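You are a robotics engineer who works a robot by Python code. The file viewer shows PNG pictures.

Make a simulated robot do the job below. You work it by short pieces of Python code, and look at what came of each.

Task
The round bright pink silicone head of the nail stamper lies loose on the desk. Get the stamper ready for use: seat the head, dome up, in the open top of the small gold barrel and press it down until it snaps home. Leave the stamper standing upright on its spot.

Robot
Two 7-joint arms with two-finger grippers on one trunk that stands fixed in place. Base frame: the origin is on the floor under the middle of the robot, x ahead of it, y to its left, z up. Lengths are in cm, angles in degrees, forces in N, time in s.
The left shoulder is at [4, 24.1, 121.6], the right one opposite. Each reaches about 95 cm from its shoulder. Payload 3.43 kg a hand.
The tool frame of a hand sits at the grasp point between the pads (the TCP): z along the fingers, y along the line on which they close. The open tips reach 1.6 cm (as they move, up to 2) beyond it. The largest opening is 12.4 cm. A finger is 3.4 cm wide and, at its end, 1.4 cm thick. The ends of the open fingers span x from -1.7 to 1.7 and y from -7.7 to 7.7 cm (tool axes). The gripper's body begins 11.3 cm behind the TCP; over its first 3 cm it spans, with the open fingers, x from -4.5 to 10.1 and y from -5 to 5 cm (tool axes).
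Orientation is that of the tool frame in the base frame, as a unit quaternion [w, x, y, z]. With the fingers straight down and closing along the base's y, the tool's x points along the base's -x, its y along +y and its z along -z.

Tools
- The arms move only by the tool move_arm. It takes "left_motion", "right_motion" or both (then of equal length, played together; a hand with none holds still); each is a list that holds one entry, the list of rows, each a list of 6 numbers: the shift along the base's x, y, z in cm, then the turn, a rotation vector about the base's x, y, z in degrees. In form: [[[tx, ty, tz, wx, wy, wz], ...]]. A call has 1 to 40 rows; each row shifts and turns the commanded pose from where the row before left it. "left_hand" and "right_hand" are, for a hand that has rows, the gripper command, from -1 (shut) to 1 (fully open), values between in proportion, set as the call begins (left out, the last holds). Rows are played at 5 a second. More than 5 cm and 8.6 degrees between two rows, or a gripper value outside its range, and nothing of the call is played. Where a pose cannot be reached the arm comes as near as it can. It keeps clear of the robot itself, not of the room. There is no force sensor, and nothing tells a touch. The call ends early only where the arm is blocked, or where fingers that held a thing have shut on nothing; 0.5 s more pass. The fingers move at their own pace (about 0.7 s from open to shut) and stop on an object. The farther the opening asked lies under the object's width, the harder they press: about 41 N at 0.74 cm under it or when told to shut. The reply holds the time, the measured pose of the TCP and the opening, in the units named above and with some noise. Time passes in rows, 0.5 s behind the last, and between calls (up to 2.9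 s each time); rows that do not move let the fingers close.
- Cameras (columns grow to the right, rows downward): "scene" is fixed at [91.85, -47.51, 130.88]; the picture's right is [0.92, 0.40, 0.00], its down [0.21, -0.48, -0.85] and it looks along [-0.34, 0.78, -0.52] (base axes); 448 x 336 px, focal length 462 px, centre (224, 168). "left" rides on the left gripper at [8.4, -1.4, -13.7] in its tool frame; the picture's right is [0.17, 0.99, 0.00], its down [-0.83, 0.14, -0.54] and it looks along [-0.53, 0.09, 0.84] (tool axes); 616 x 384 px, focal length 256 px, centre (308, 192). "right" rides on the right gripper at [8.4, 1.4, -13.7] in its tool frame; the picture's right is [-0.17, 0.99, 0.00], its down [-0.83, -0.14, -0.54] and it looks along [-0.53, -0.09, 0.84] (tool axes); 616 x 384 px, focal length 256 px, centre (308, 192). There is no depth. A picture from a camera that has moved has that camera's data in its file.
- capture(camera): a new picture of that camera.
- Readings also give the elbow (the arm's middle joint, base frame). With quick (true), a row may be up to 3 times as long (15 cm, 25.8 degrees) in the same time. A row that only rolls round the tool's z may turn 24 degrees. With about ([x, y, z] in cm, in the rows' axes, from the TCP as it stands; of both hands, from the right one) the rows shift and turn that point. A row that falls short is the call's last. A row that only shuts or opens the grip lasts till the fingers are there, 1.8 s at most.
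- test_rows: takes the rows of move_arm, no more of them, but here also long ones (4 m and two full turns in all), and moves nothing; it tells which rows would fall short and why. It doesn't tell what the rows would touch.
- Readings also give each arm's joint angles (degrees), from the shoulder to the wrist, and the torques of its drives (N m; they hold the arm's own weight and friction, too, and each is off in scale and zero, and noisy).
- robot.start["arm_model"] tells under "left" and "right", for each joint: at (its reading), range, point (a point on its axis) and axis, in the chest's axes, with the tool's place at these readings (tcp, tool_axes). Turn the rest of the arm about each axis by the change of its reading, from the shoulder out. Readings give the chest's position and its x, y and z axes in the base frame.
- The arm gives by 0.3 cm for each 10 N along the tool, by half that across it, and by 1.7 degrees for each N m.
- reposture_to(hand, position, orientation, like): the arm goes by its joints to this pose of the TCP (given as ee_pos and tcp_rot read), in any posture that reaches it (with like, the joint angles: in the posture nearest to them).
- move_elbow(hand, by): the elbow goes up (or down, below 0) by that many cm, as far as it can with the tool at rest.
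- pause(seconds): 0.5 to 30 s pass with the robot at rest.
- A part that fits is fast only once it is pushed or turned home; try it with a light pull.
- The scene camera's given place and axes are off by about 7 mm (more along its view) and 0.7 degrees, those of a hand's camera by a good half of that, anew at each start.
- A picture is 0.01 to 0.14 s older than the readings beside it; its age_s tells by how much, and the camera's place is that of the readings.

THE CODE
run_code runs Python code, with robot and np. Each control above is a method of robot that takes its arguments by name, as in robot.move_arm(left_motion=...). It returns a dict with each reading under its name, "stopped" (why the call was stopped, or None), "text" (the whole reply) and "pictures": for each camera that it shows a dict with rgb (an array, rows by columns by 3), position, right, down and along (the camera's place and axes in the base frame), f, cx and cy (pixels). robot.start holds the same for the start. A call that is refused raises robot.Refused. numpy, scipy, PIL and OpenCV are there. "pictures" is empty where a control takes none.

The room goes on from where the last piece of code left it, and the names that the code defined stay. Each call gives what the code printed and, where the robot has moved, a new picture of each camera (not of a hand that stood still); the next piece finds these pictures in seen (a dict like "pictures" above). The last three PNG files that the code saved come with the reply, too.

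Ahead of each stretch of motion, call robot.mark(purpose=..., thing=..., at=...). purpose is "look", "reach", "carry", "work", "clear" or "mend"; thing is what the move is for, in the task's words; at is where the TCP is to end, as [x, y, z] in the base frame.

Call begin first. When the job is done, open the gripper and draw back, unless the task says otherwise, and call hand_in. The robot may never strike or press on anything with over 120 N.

Request:
begin()

```text
The code runs in /workdir/runs/start0.
time: 0.0
left_ee_pos: [55.5, 37.68, 101.73]
left_tcp_rot: [0.0, -0.084, 0.996, 0.0]
left_gripper_width: 12.37
left_joint angles: [81.8, 56.4, -70.8, 91.0, 131.3, -128.1, 88.9]
left_joint torques: [19.49, 1.0, 10.51, -0.3, 0.19, -0.12, 0.07]
left_elbow: [26.83, 52.96, 119.6]
right_ee_pos: [58.39, -16.91, 101.3]
right_tcp_rot: [0.0, -0.084, 0.996, 0.0]
right_gripper_width: 12.41
right_joint angles: [88.7, 33.1, -81.5, 86.9, 129.8, -120.8, 85.3]
right_joint torques: [20.24, -1.14, 10.81, 0.68, 0.23, -0.22, -0.32]
right_elbow: [36.11, -41.76, 121.21]
chest position: [-0.01, -0.03, 121.55]
chest axes: [[1.0, 0.0, 0.0], [0.0, 1.0, 0.0], [0.0, 0.0, 1.0]]
at 0 s; pictures: scene, right, left
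```

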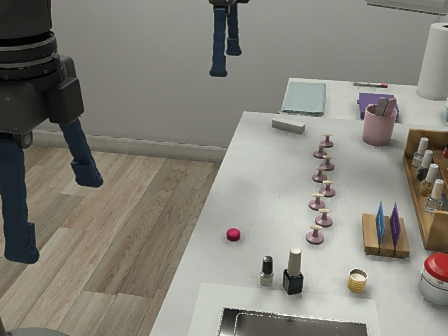

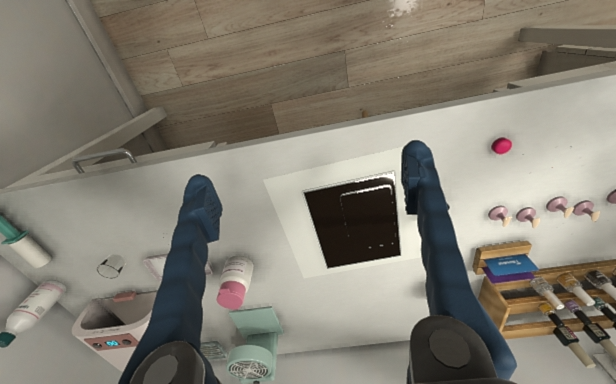

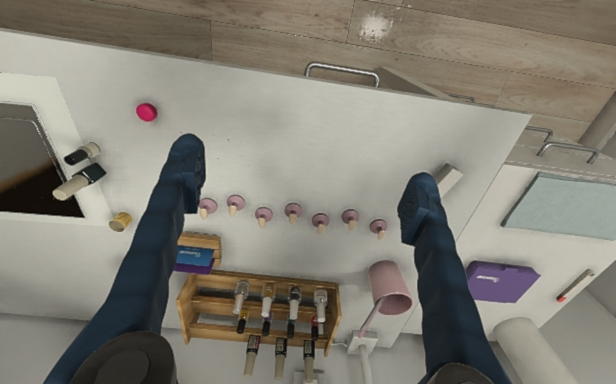

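```python
from PIL import Image
import json
S=robot.start
print(S.keys())
P=S['pictures']
for k,p in P.items():
    print(k,{a:(np.round(b,3) if not isinstance(b,str) else b) for a,b in p.items() if a!='rgb'})
def crop(p,box,s,name):
    im=Image.fromarray(p['rgb']).crop(box); im=im.resize((im.width*s,im.height*s),Image.BICUBIC); im.save(name)
crop(P['scene'],(200,200,400,320),6,'a.png')
crop(P['left'],(40,80,220,250),5,'b.png')
crop(P['right'],(400,110,560,320),4,'c.png')
print(S['arm_model'])
```

```text
dict_keys(['stopped', 'text', 'time', 'left_ee_pos', 'left_tcp_rot', 'left_gripper_width', 'left_joint angles', 'left_joint torques', 'left_elbow', 'right_ee_pos', 'right_tcp_rot', 'right_gripper_width', 'right_joint angles', 'right_joint torques', 'right_elbow', 'chest position', 'chest axes', 'pictures', 'arm_model'])
scene {'position': array([ 91.85, -47.51, 130.88]), 'right': array([0.917, 0.398, 0.   ]), 'down': array([ 0.207, -0.478, -0.854]), 'along': array([-0.34 ,  0.783, -0.521]), 'f': np.float64(461.6), 'cx': np.float64(224.0), 'cy': np.float64(168.0), 'age_s': np.float64(0.025)}
right {'position': array([ 49.99, -16.85, 114.77]), 'right': array([-0.003,  1.   ,  0.002]), 'down': array([0.842, 0.002, 0.54 ]), 'along': array([ 0.54 ,  0.003, -0.842]), 'f': np.float64(256.1), 'cx': np.float64(308.0), 'cy': np.float64(192.0), 'age_s': np.float64(0.036)}
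left {'position': array([ 47.6 ,  34.95, 115.41]), 'right': array([-0.331,  0.944, -0.002]), 'down': array([0.793, 0.279, 0.541]), 'along': array([ 0.511,  0.178, -0.841]), 'f': np.float64(256.1), 'cx': np.float64(308.0), 'cy': np.float64(192.0), 'age_s': np.float64(0.026)}
{'left': {'at': [81.75, 56.36, -70.84, 90.99, 131.35, -128.13, 88.94], 'range': [[-66.0, 170.0], [-23.0, 147.0], [-147.0, 147.0], [2.0, 144.0], [-164.0, 164.0], [-164.0, 164.0], [-172.0, 172.0]], 'point': [[4.0, 16.83, 0.0], [4.0, 24.12, 0.0], [10.02, 33.27, -0.87], [26.66, 52.98, -2.25], [37.1, 49.83, -0.21], [55.56, 37.67, 4.61], [55.56, 37.67, -0.89]], 'axis': [[0.0, -1.0, 0.0], [0.1435, 0.0, 0.9897], [-0.5482, -0.8326, 0.0795], [0.1349, -0.1818, -0.974], [-0.8158, 0.5376, -0.2133], [-0.8508, -0.1624, 0.4998], [-0.0005, 0.0002, 1.0]], 'slides': [False, False, False, False, False, False, False], 'tcp': [55.57, 37.67, -19.89], 'tool_axes': [[-0.9856, -0.1693, -0.0005], [-0.1693, 0.9856, -0.0002], [0.0005, -0.0002, -1.0]]}, 'right': {'at': [88.71, 33.12, -81.48, 86.86, 129.85, -120.84, 85.28], 'range': [[-66.0, 170.0], [-23.0, 147.0], [-147.0, 147.0], [2.0, 144.0], [-164.0, 164.0], [-164.0, 164.0], [-172.0, 172.0]], 'point': [[4.0, -16.84, 0.0], [4.0, -24.13, 0.0], [13.2, -30.13, -0.21], [36.37, -41.55, -0.27], [45.15, -34.91, 1.09], [58.47, -16.87, 4.13], [58.47, -16.87, -1.37]], 'axis': [[0.0, -1.0, 0.0], [-0.0225, 0.0, -0.9997], [0.8374, -0.5463, -0.0189], [-0.0586, -0.124, 0.9905], [0.5885, 0.7972, 0.1347], [0.863, 0.0748, -0.4997], [0.0005, 0.0001, -1.0]], 'slides': [False, False, False, False, False, False, False], 'tcp': [58.48, -16.87, -20.37], 'tool_axes': [[-0.9858, -0.168, -0.0005], [-0.168, 0.9858, 0.0001], [0.0005, 0.0001, -1.0]]}}
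at 0 s; pictures: a.png, b.png, c.png
```

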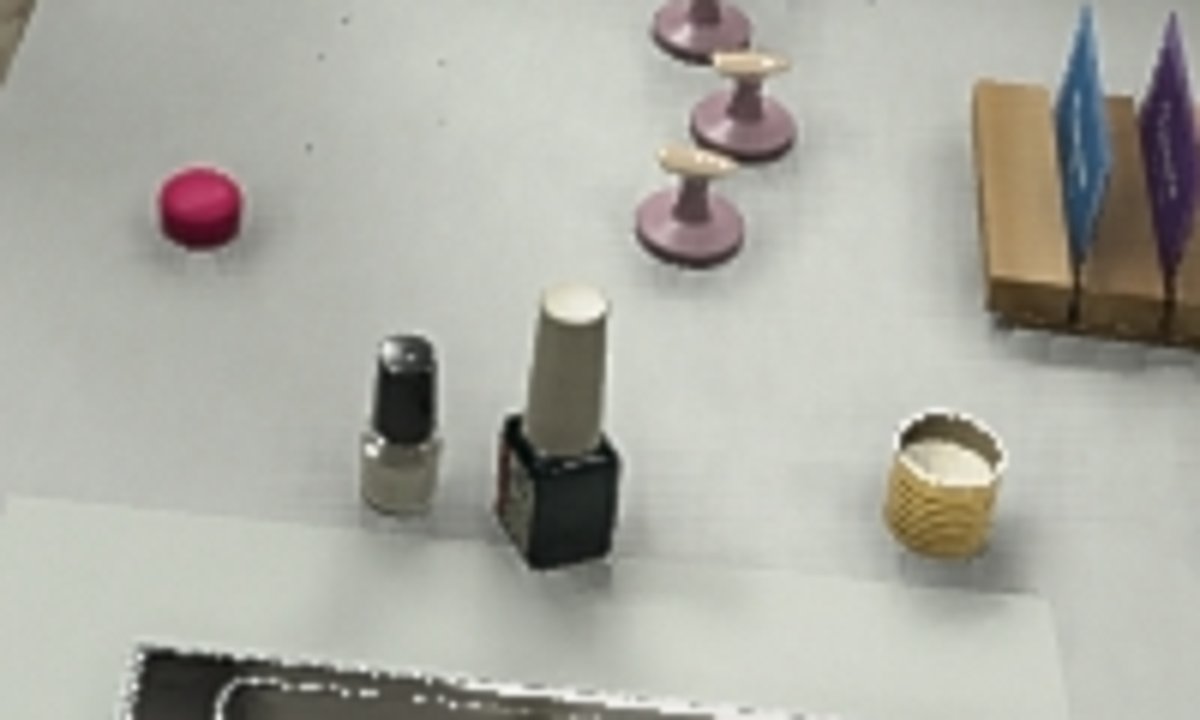

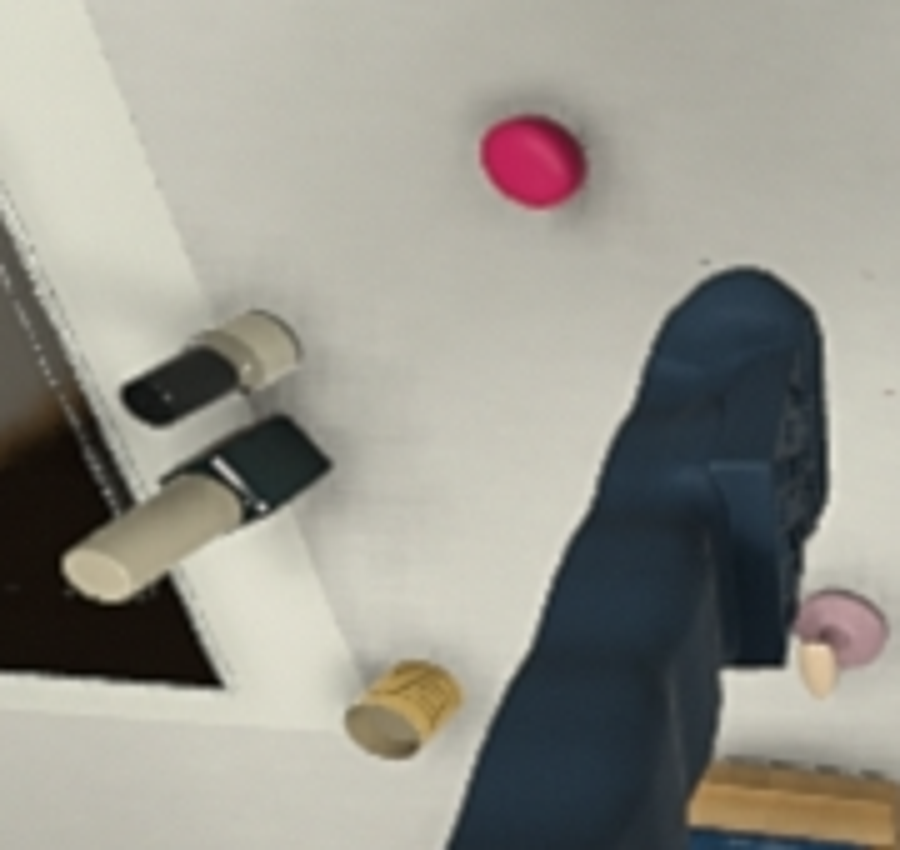

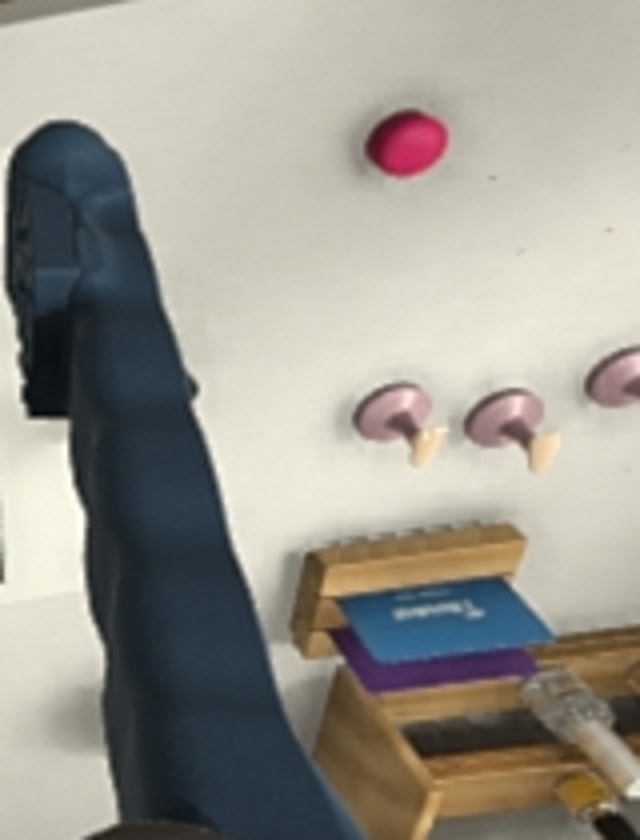

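```python
def ray(p,u,v):
    d=np.array(p['along'])+np.array(p['right'])*(u-p['cx'])/p['f']+np.array(p['down'])*(v-p['cy'])/p['f']
    return np.array(p['position'],float),d/np.linalg.norm(d)
def tri(obs):
    A=np.zeros((3,3));b=np.zeros(3);R=[ray(*o) for o in obs]
    for o,d in R:
        M=np.eye(3)-np.outer(d,d);A+=M;b+=M@o
    x=np.linalg.solve(A,b)
    return x.round(2),[round(float(np.linalg.norm(np.cross(x-o,d))),2) for o,d in R]
def onz(p,u,v,z):
    o,d=ray(p,u,v);return o+d*(z-o[2])/d[2]
def proj(p,X):
    X=np.asarray(X,float)-p['position'];z=X@p['along']
    return np.stack([p['cx']+p['f']*(X@p['right'])/z,p['cy']+p['f']*(X@p['down'])/z],-1)
def pink(p):
    a=p['rgb'].astype(float);m=(a[...,0]>2.2*a[...,1]+10)&(a[...,2]>a[...,1]+5)&(a[...,0]>60)
    from scipy import ndimage as nd
    l,n=nd.label(m);s=nd.sum(m,l,range(1,n+1));k=np.argmax(s)+1
    out=[]
    for k in np.argsort(-s)[:3]+1:
        v,u=np.nonzero(l==k);out.append((u.mean()+.5,v.mean()+.5,len(u),u.min(),u.max(),v.min(),v.max()))
    return out
for k in P: print(k,pink(P[k]))
sc,L,R=P['scene'],P['left'],P['right']
print('head',tri([(sc,233.5,234.6),(L,146.6,112.2),(R,501.8,145.8)]), tri([(L,146.6,112.2),(R,501.8,145.8)]))
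print('barrel top',tri([(sc,200+950/6,200+449/6),(L,40+383/5,80+731/5)]))
print('tall cap',tri([(sc,200+576/6,200+303/6),(L,40+97/5,80+575/5)]))
print('small cap',tri([(sc,200+407/6,200+350/6),(L,40+147/5,80+403/5)]))
print('stand1',tri([(sc,200+690/6,200+228/6),(L,40+842/5,80+628/5),(R,400+393/4,110+413/4)]))
print('stand2',tri([(sc,200+743/6,200+123/6),(L,235.5,202.5),(R,400+504/4,110+418/4)]))
```

```text
scene [(np.float64(233.4913043478261), np.float64(234.51739130434783), 115, np.int64(227), np.int64(239), np.int64(229), np.int64(239))]
right [(np.float64(502.0192307692308), np.float64(146.09134615384616), 208, np.int64(493), np.int64(510), np.int64(139), np.int64(153))]
left [(np.float64(146.60852713178295), np.float64(112.35271317829458), 258, np.int64(137), np.int64(155), np.int64(104), np.int64(120))]
head (array([66.44, 15.02, 75.22]), [0.22, 0.15, 0.23]) (array([66.25, 15.  , 75.47]), [0.08, 0.08])
barrel top (array([90.03, 10.86, 77.73]), [0.03, 0.03])
tall cap (array([80.43,  6.39, 83.04]), [0.09, 0.09])
small cap (array([76.03,  6.21, 79.98]), [0.15, 0.15])
stand1 (array([82.11, 24.35, 72.31]), [1.89, 1.99, 1.25])
stand2 (array([81.7 , 29.94, 72.05]), [1.06, 0.89, 1.45])
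at 0 s; pictures: none, as the robot has not moved
```

```python
crop(P['scene'],(0,0,448,336),3,'a.png')
crop(P['left'],(0,0,616,384),3,'b.png')
crop(P['right'],(0,0,616,384),3,'c.png')
print(S['text'])
print([m for m in dir(robot) if not m.startswith('_')])
```

```text
time: 0.0
left_ee_pos: [55.5, 37.68, 101.73]
left_tcp_rot: [0.0, -0.084, 0.996, 0.0]
left_gripper_width: 12.37
left_joint angles: [81.8, 56.4, -70.8, 91.0, 131.3, -128.1, 88.9]
left_joint torques: [19.49, 1.0, 10.51, -0.3, 0.19, -0.12, 0.07]
left_elbow: [26.83, 52.96, 119.6]
right_ee_pos: [58.39, -16.91, 101.3]
right_tcp_rot: [0.0, -0.084, 0.996, 0.0]
right_gripper_width: 12.41
right_joint angles: [88.7, 33.1, -81.5, 86.9, 129.8, -120.8, 85.3]
right_joint torques: [20.24, -1.14, 10.81, 0.68, 0.23, -0.22, -0.32]
right_elbow: [36.11, -41.76, 121.21]
chest position: [-0.01, -0.03, 121.55]
chest axes: [[1.0, 0.0, 0.0], [0.0, 1.0, 0.0], [0.0, 0.0, 1.0]]
['Refused', 'start']
at 0 s; pictures: a.png, b.png, c.png
```

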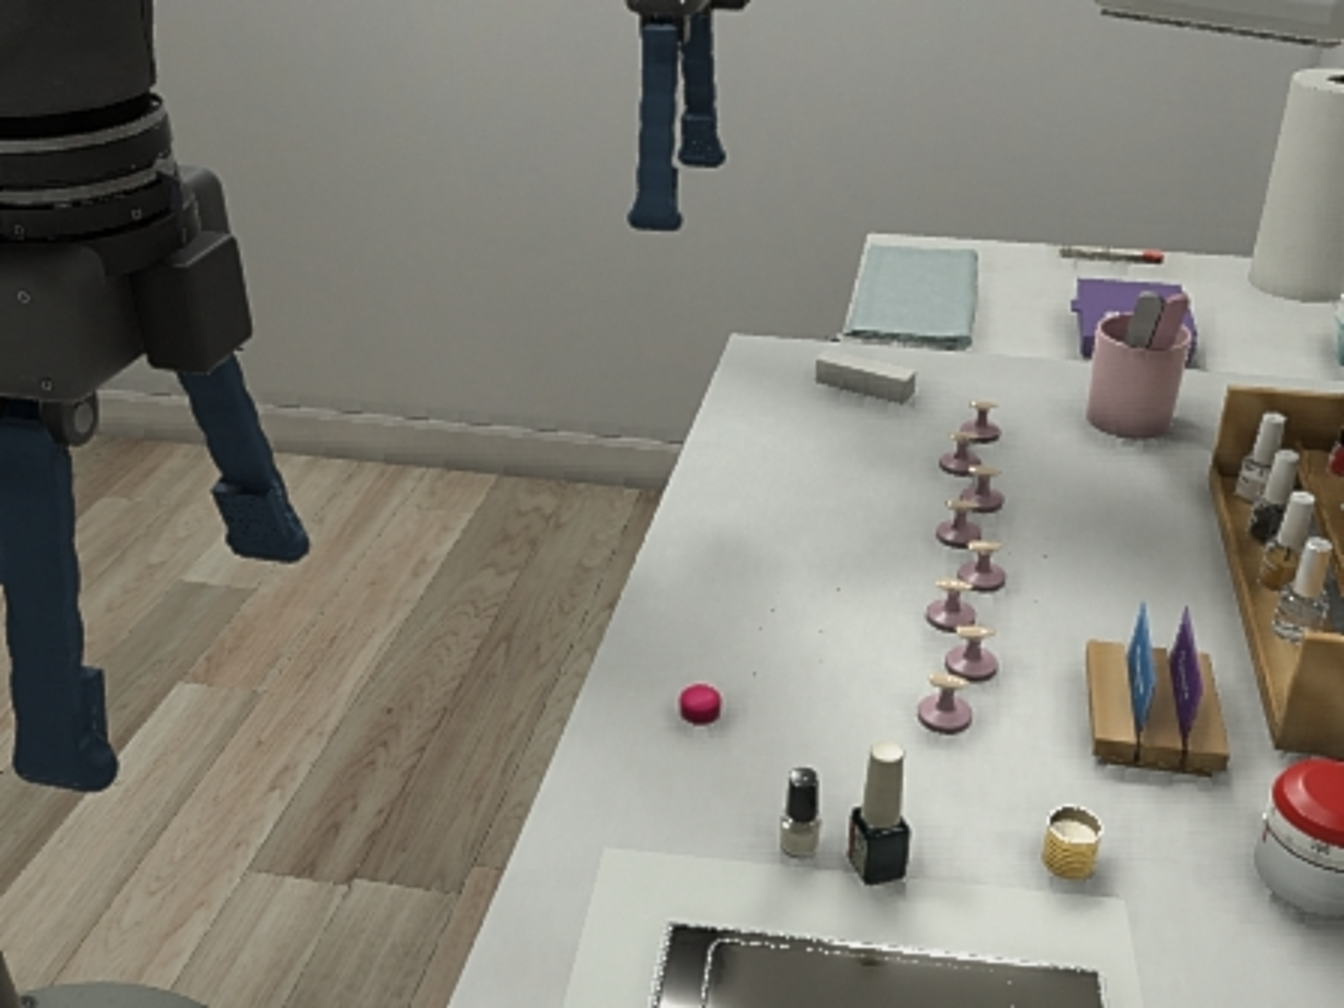

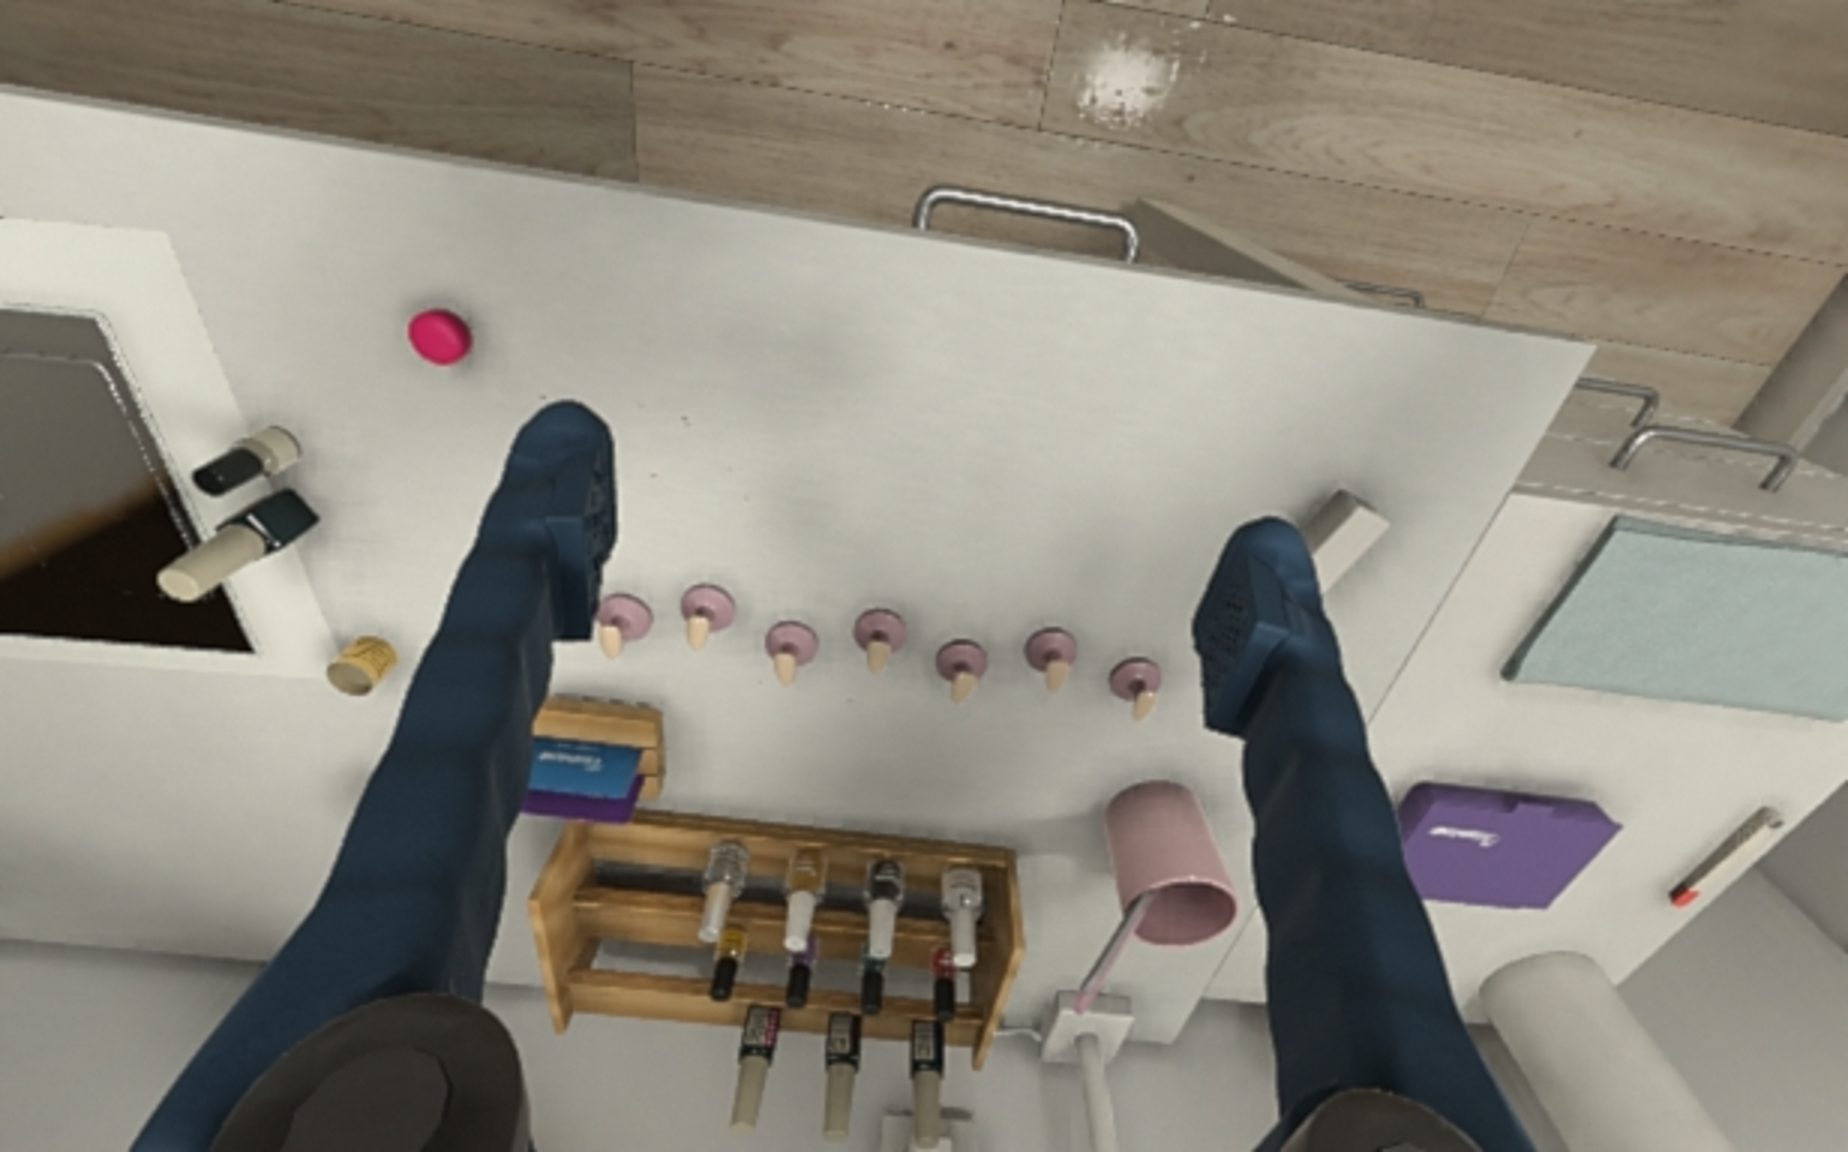

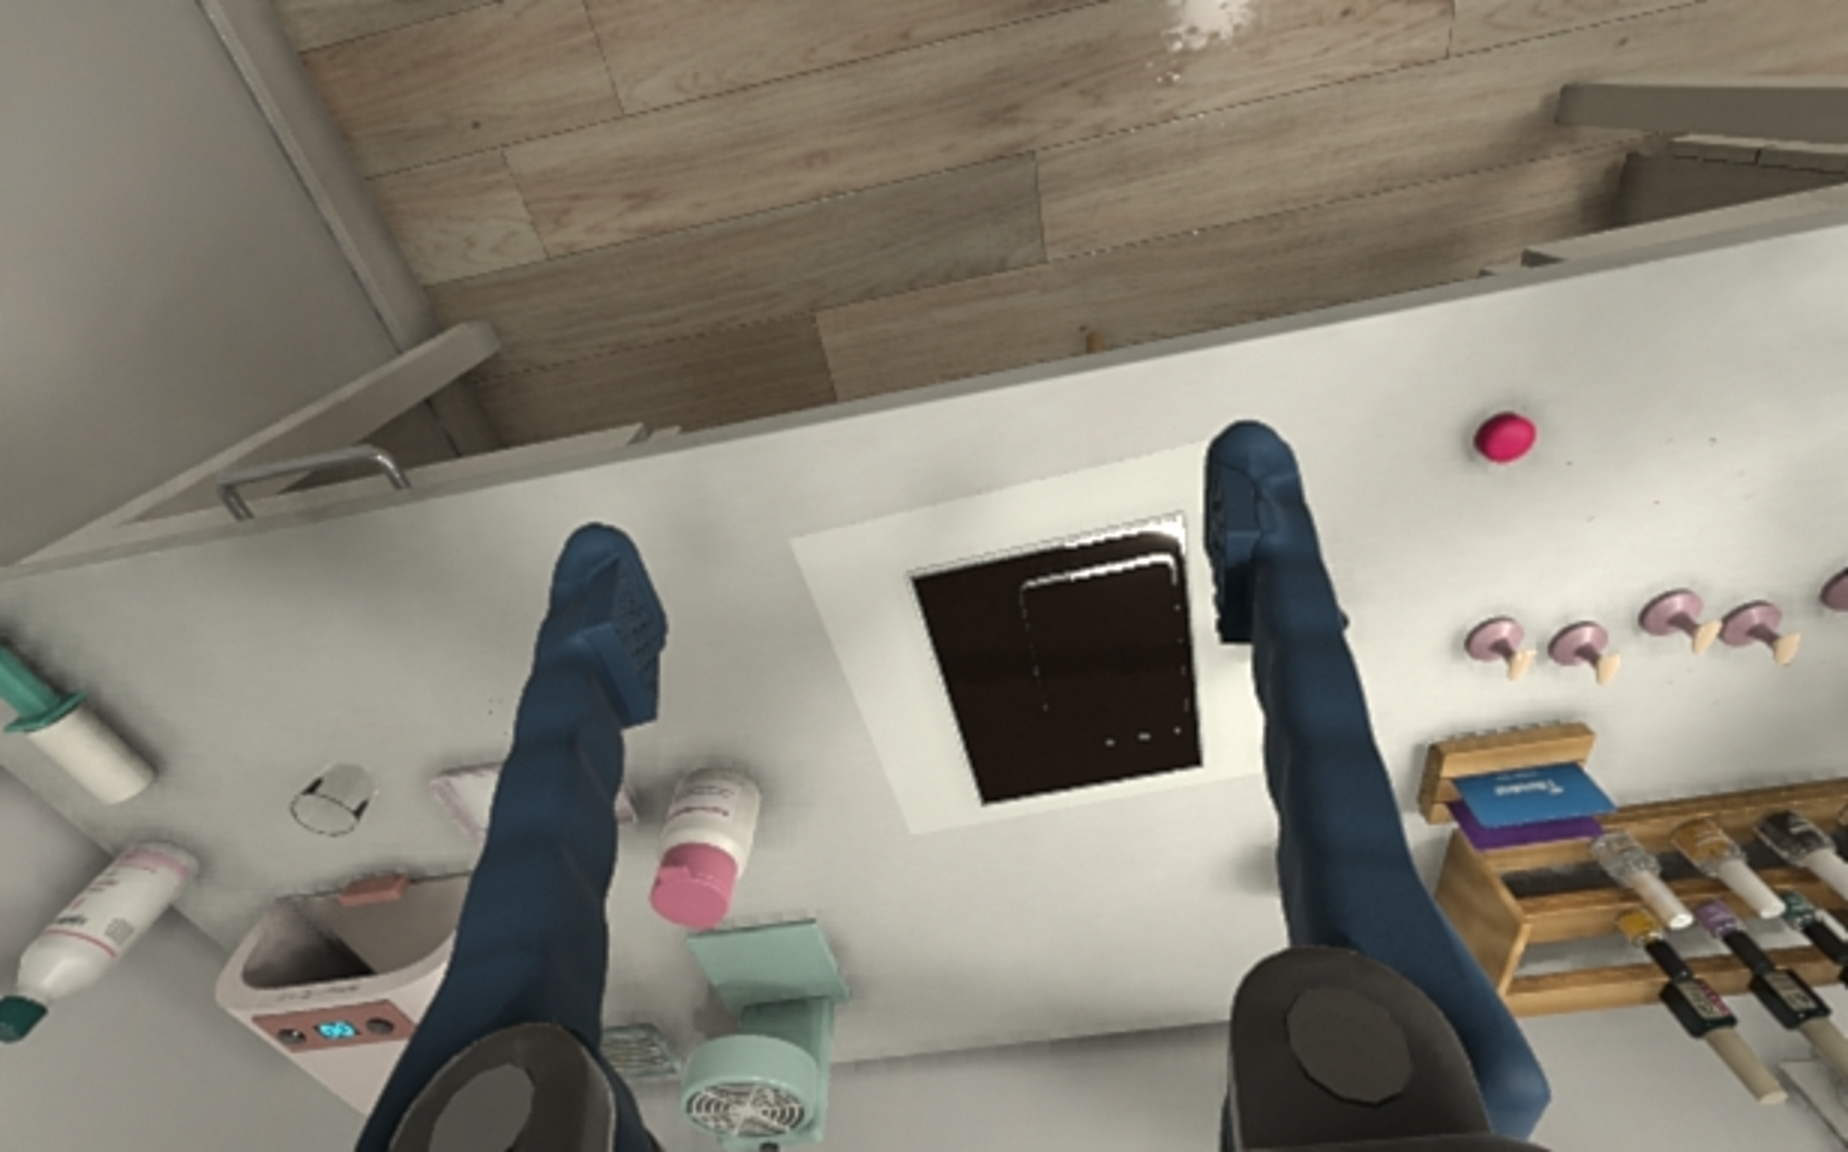

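```python
from scipy.spatial.transform import Rotation as Rot
def q2R(q): return Rot.from_quat([q[1],q[2],q[3],q[0]])
pL=np.array(S['left_ee_pos']);RL=q2R(S['left_tcp_rot'])
pR=np.array(S['right_ee_pos']);RR=q2R(S['right_tcp_rot'])
for tgt in ([66.3,15,76.5],[90,10.9,80]):
  for tilt in (0,30,55):
    r=robot.test_rows(left_motion=[[list(np.array(tgt)-pL)+[0,-tilt,0]]])
    print(tgt,tilt,r['text'])
```

```text
[66.3, 15, 76.5] 0 every row is in reach
[66.3, 15, 76.5] 30 every row is in reach
[66.3, 15, 76.5] 55 every row is in reach
[90, 10.9, 80] 0 left hand would fall short: row 1 (row 1: the arm is stretched; short by 22.7 cm and 0.0 degrees; no clear posture reaches the last pose from here)
[90, 10.9, 80] 30 left hand would fall short: row 1 (row 1: the arm is stretched; short by 11.4 cm and 7.0 degrees; no clear posture reaches the last pose from here)
[90, 10.9, 80] 55 left hand would fall short: row 1 (row 1: the arm is stretched; short by 3.2 cm and 4.0 degrees; no clear posture reaches the last pose from here)
at 0 s; pictures: scene
```

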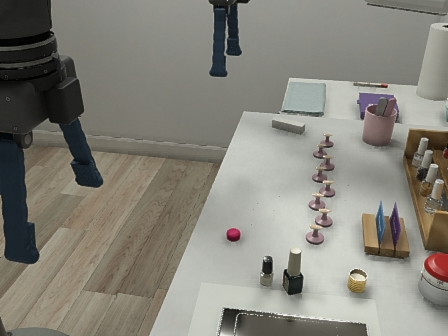

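```python
SH=np.array([4,24.1,121.55])
def toolR(az,tilt,roll=0):
    # az: heading of fingers; tilt: from straight down toward heading; roll 0: camera (tool +x) on robot side/below
    R0=Rot.from_matrix(np.array([[-1,0,0],[0,1,0],[0,0,-1.]]))
    return Rot.from_euler('z',az,degrees=True)*Rot.from_euler('y',-tilt,degrees=True)*R0*Rot.from_euler('z',roll,degrees=True)
def test(p,Rt,p0=None,R0=None):
    p0=pL if p0 is None else p0;R0=RL if R0 is None else R0
    row=list(np.array(p)-p0)+list((Rt*R0.inv()).as_rotvec(degrees=True))
    return robot.test_rows(left_motion=[[row]])['text']
d=np.array([90,10.9,79])-SH;D=np.linalg.norm(d);d/=D
az=np.degrees(np.arctan2(d[1],d[0]));tl=np.degrees(np.arccos(-d[2]));print(D,az,tl)
for r in (92,93,93.5,94,94.3,94.6,95,96,98):
    print(r,test(SH+d*r,toolR(az,tl)))
def avg(cam,n=8):
    ps=[robot.capture(camera=cam)['pictures'][cam] for i in range(n)]
    p=dict(ps[0]);p['rgbf']=np.mean([q['rgb'] for q in ps],0);p['rgb']=p['rgbf'].round().astype(np.uint8)
    for k in ('position','right','down','along'): p[k]=np.mean([q[k] for q in ps],0)
    return p
r=robot.capture(camera='scene');print(r['text'])
print('stand1',tri([(sc,200+690/6,200+228/6),(R,400+393/4,110+413/4)]))
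print('stand2',tri([(sc,200+743/6,200+123/6),(L,40+842/5,80+628/5),(R,400+504/4,110+418/4)]))
```

```text
96.85423325802543 -8.726135776298722 63.93949864321893
92 every row is in reach
93 every row is in reach
93.5 every row is in reach
94 every row is in reach
94.3 every row is in reach
94.6 every row is in reach
95 left hand would fall short: row 1 (row 1: the arm is stretched; short by 0.5 cm and 1.0 degrees; no clear posture reaches the last pose from here)
96 left hand would fall short: row 1 (row 1: the arm is stretched; short by 1.6 cm and 2.0 degrees; no clear posture reaches the last pose from here)
98 left hand would fall short: row 1 (row 1: the arm is stretched; short by 3.8 cm and 5.0 degrees; no clear posture reaches the last pose from here)
taken
stand1 (array([80.78, 20.95, 74.47]), [0.01, 0.01])
stand2 (array([81.16, 26.29, 74.95]), [0.02, 0.36, 0.36])
at 0 s; pictures: scene
```

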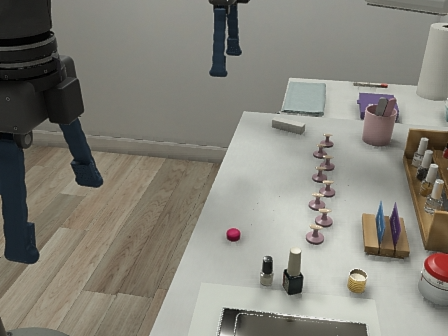

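```python
A0={c:avg(c,10) for c in ('scene','left','right')}
for c in A0: print(c,A0[c]['position'].round(2),A0[c]['along'].round(4))
from PIL import ImageDraw
def grid(p,box,s,name,step=10,pts=None):
    im=Image.fromarray(p['rgb']).crop(box); im=im.resize((im.width*s,im.height*s),Image.BICUBIC)
    d=ImageDraw.Draw(im)
    if step:
      for u in range((box[0]//step+1)*step,box[2],step):
        d.line([((u-box[0])*s,0),((u-box[0])*s,8)],fill=(255,0,0));d.text(((u-box[0])*s+2,8),str(u),fill=(255,0,0))
      for v in range((box[1]//step+1)*step,box[3],step):
        d.line([(0,(v-box[1])*s),(8,(v-box[1])*s)],fill=(255,0,0));d.text((10,(v-box[1])*s-5),str(v),fill=(255,0,0))
    if pts is not None:
        for (u,v) in pts:
            x,y=(u-box[0])*s,(v-box[1])*s; d.ellipse([x-1.5,y-1.5,x+1.5,y+1.5],fill=(0,255,0))
    im.save(name)
grid(A0['scene'],(190,190,400,336),7,'a.png')
grid(A0['left'],(0,60,260,260),6,'b.png')
grid(A0['right'],(370,120,616,300),6,'c.png')
```

```text
scene [ 91.85 -47.51 130.88] [-0.3399  0.7831 -0.5207]
left [ 47.6   34.95 115.41] [ 0.5114  0.1777 -0.8408]
right [ 49.99 -16.85 114.77] [ 0.5401  0.003  -0.8416]
at 0 s; pictures: a.png, b.png, c.png
```

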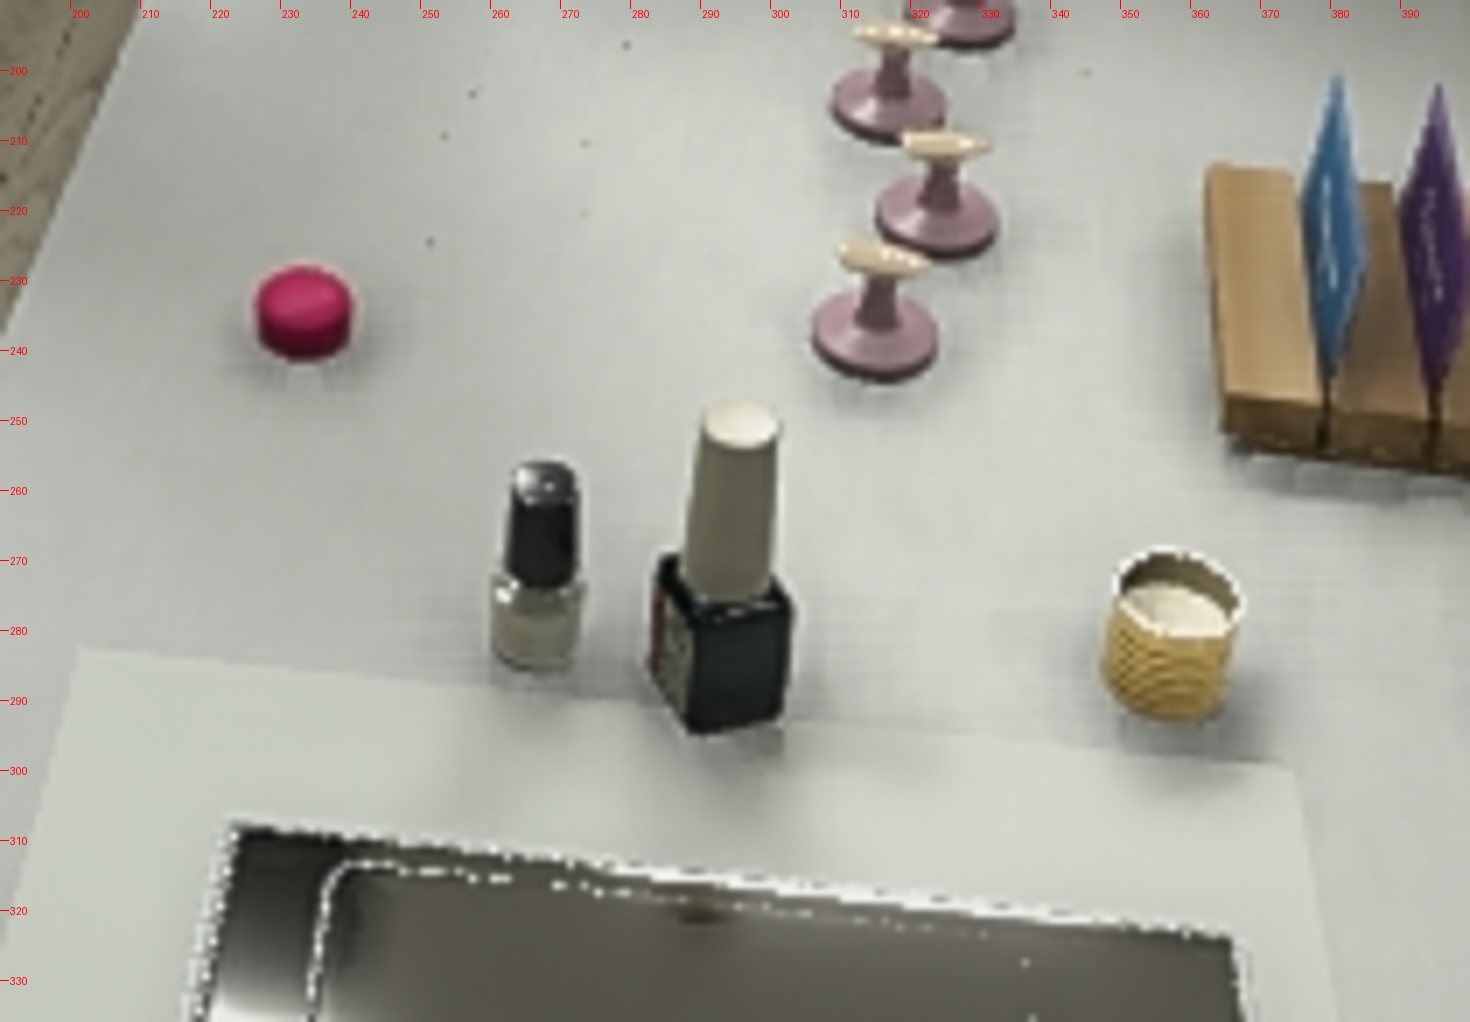

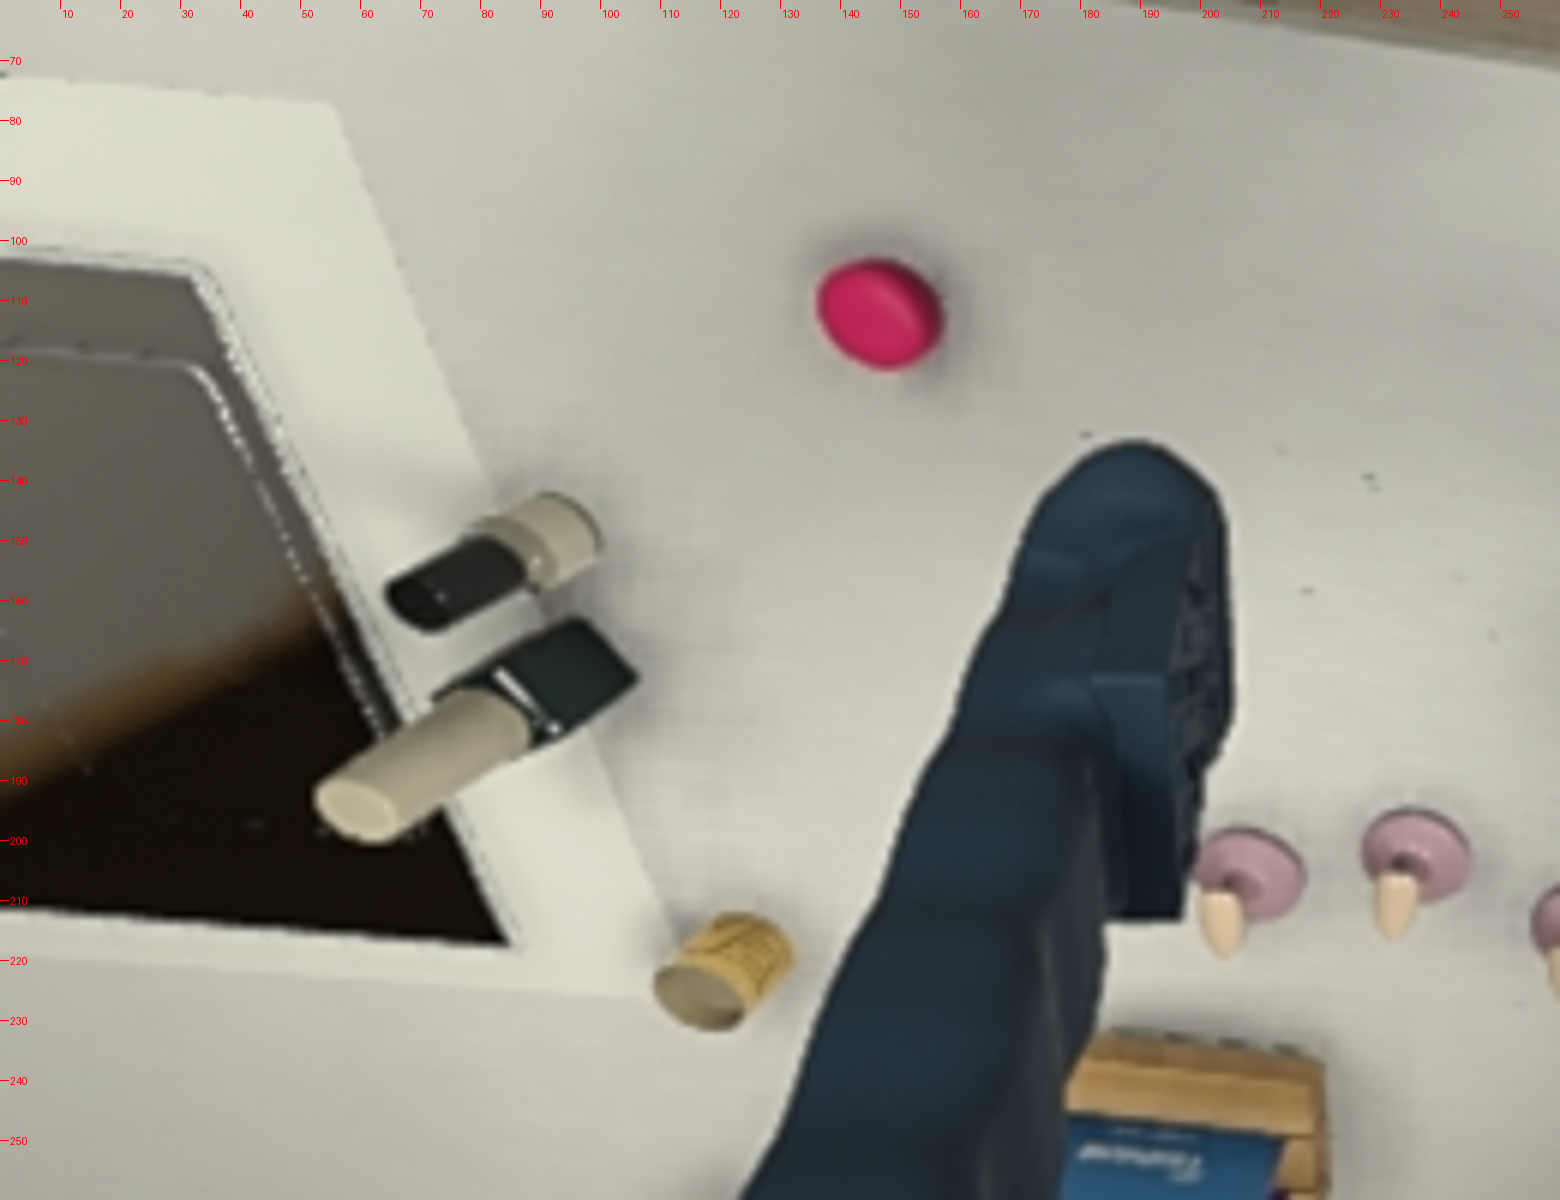

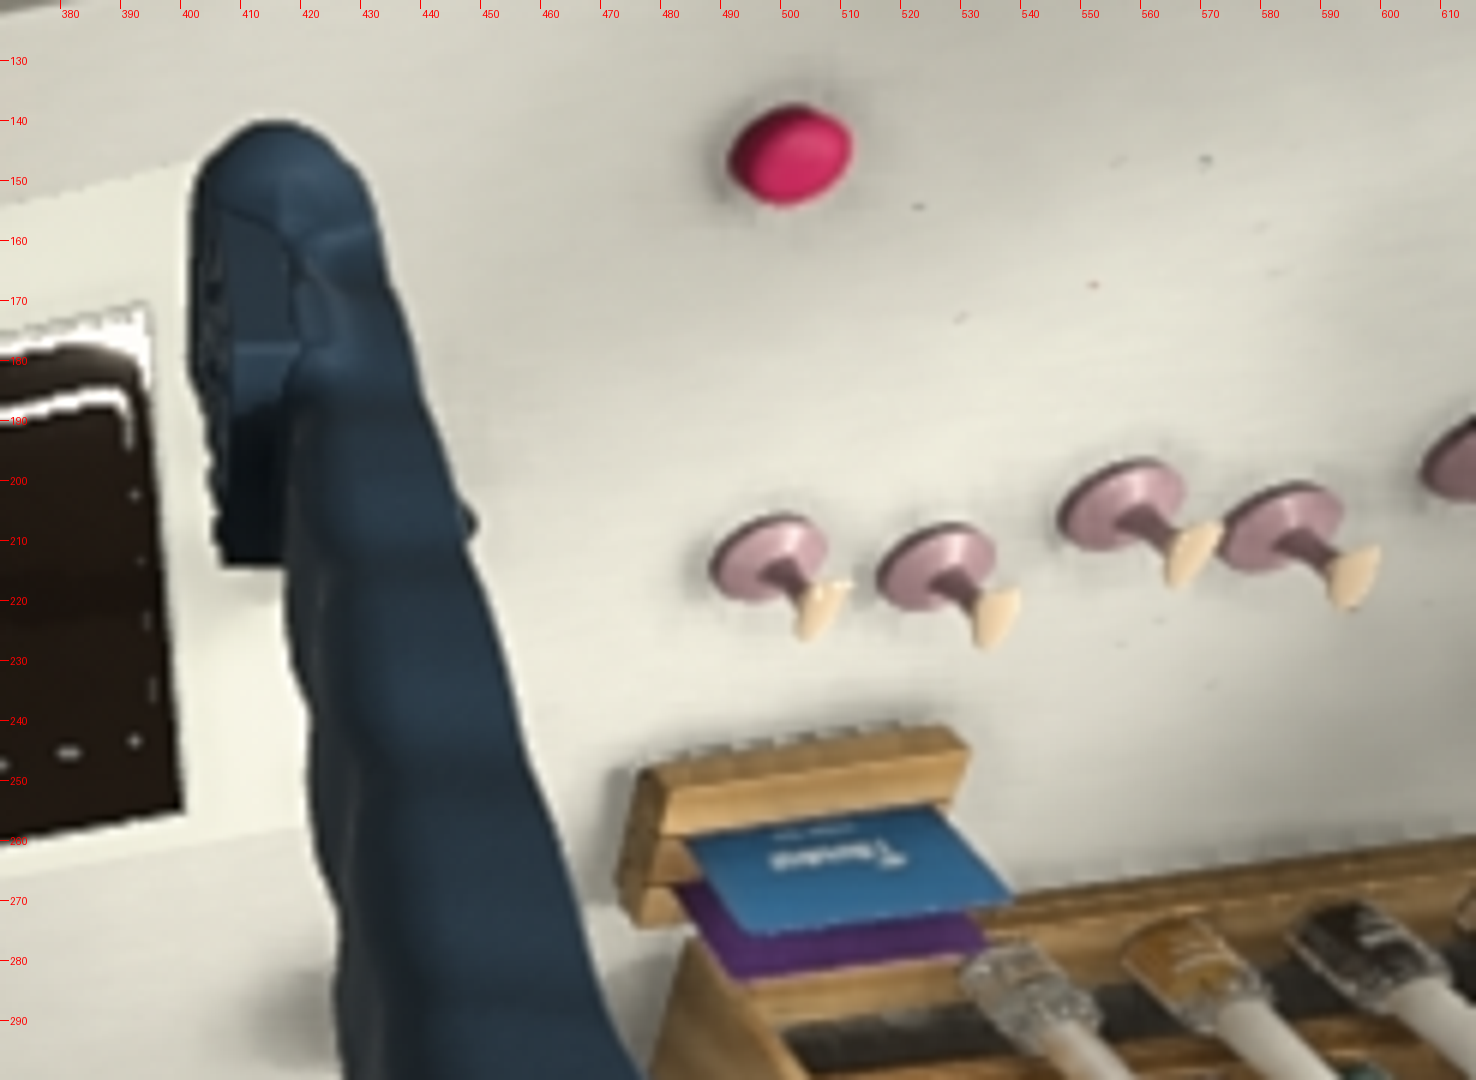

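```python
from scipy.optimize import least_squares
obs0={
'head':dict(scene=(233.45,234.6),left=(146.6,112.3),right=(501.8,145.8)),
'dA':dict(scene=(251.5,224.6),left=(181,132.3),right=(523.2,154.4)),
'dB':dict(scene=(257.6,203.4),left=(228.2,139.5),right=(571,146.7)),
'dC':dict(scene=(273.6,210.4),left=(217.8,158.5),right=(552.2,167.5)),
'dD':dict(scene=(253.4,209.4),left=(213.5,135),right=(556.5,147)),
'dE':dict(scene=(273.6,220.4),right=(530.3,173)),
'dpaper':dict(scene=(201.3,282.6),left=(55.2,77)),
'platef':dict(scene=(366,323.9),left=(85.5,217.8),right=(400.8,255.3)),
'platen':dict(scene=(223,307.4),right=(394.5,170.5)),
'n1':dict(scene=(316.3,226.9),right=(506.3,221.3)),
'n2':dict(scene=(325,210.6),left=(203.7,213.7),right=(535.8,222.5)),
'n3':dict(scene=(318.1,195),left=(232.7,210.5),right=(568.5,212.2)),
'card':dict(scene=(381,200.3),right=(539.2,269.8)),
'cap':dict(scene=(295.9,250.6),left=(59.3,195)),
'rim':dict(scene=(358.3,274.7),left=(116.5,226.2)),
'dcorner':dict(scene=(244,111.3),left=(532,114.7)),
}
def adj(p,x):
    q=dict(p);M=np.array([p['right'],p['down'],p['along']]).T
    q['position']=p['position']+M@x[:3];M2=M@Rot.from_rotvec(np.radians(x[3:])).as_matrix()
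    q['right'],q['down'],q['along']=M2.T;return q
def BA(obs,views,camof,sig=0.5):
    names=list(obs);cams=['scene','left','right']
    X0=np.array([tri([(views[c],*uv) for c,uv in obs[n].items()])[0] for n in names])
    def res(x):
        cs={v:adj(views[v],x[6*cams.index(camof(v)):][:6]) for v in views};X=x[19:].reshape(-1,3);r=[]
        for i,n in enumerate(names):
            for c,uv in obs[n].items(): r+=list((proj(cs[c],X[i])-uv)/sig)
            if n[0]=='d': r.append((X[i,2]-x[18])/0.03)
        r+=list(x[:6]/[.45,.45,.8,.45,.45,.45])+list(x[6:18]/.27)
        return np.array(r)
    s=least_squares(res,np.r_[np.zeros(18),74.5,X0.ravel()],loss='soft_l1',f_scale=2)
    C=np.linalg.inv(s.jac.T@s.jac);sd=np.sqrt(np.diag(C))
    print('cams',s.x[:18].reshape(3,6).round(2),'desk',s.x[18].round(2),sd[18].round(2),'cost',s.cost)
    out={}
    for i,n in enumerate(names):
        out[n]=s.x[19+3*i:22+3*i];print(n,out[n].round(2),sd[19+3*i:22+3*i].round(2),round(np.linalg.norm(out[n]-SH),2))
    return s.x[:18].reshape(3,6),s.x[18],out
cal,zd,pts=BA(obs0,A0,lambda v:v)
```

```text
cams [[-0.23  0.09 -0.24  0.66  0.04  0.43]
 [-0.04 -0.05  0.44  0.23  0.03 -0.36]
 [ 0.06  0.1  -0.41 -0.2   0.25  0.11]] desk 75.18 0.37 cost 9.456823771662645
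head [66.2  15.36 75.88] [0.27 0.24 0.37] 77.66
dA [68.03 20.28 75.19] [0.28 0.25 0.37] 79.15
dB [66.64 27.68 75.18] [0.28 0.28 0.38] 78.02
dC [70.58 26.59 75.18] [0.3  0.27 0.38] 81.17
dD [66.67 25.27 75.19] [0.28 0.27 0.38] 77.97
dE [71.64 23.23 75.19] [0.3  0.27 0.38] 82.0
dpaper [65.68  2.46 75.17] [0.28 0.25 0.37] 80.15
platef [92.25  4.08 75.39] [0.38 0.26 0.4 ] 101.58
platen [71.19 -1.16 75.21] [0.29 0.24 0.39] 85.44
n1 [80.45 20.81 78.03] [0.33 0.29 0.39] 88.03
n2 [80.81 26.52 78.04] [0.33 0.28 0.37] 88.31
n3 [78.33 31.34 78.05] [0.33 0.29 0.38] 86.43
card [90.42 29.66 81.01] [0.38 0.35 0.4 ] 95.61
cap [80.03  6.97 83.26] [0.31 0.24 0.34] 86.84
rim [89.6  11.36 77.93] [0.36 0.26 0.38] 96.92
dcorner [46.81 71.07 75.18] [0.34 0.61 0.38] 78.67
at 0 s; pictures: none, as the robot has not moved
```

```python
def bright(p,g=0.5):
    q=dict(p);q['rgb']=(255*(p.get('rgbf',p['rgb'])/255.)**g).astype(np.uint8);return q
grid(bright(A0['scene']),(0,100,130,280),7,'a.png')
grid(bright(A0['left']),(150,120,470,280),5,'b.png')
grid(bright(A0['scene']),(190,0,270,90),12,'c.png')
```

```text
at 0 s; pictures: a.png, b.png, c.png
```

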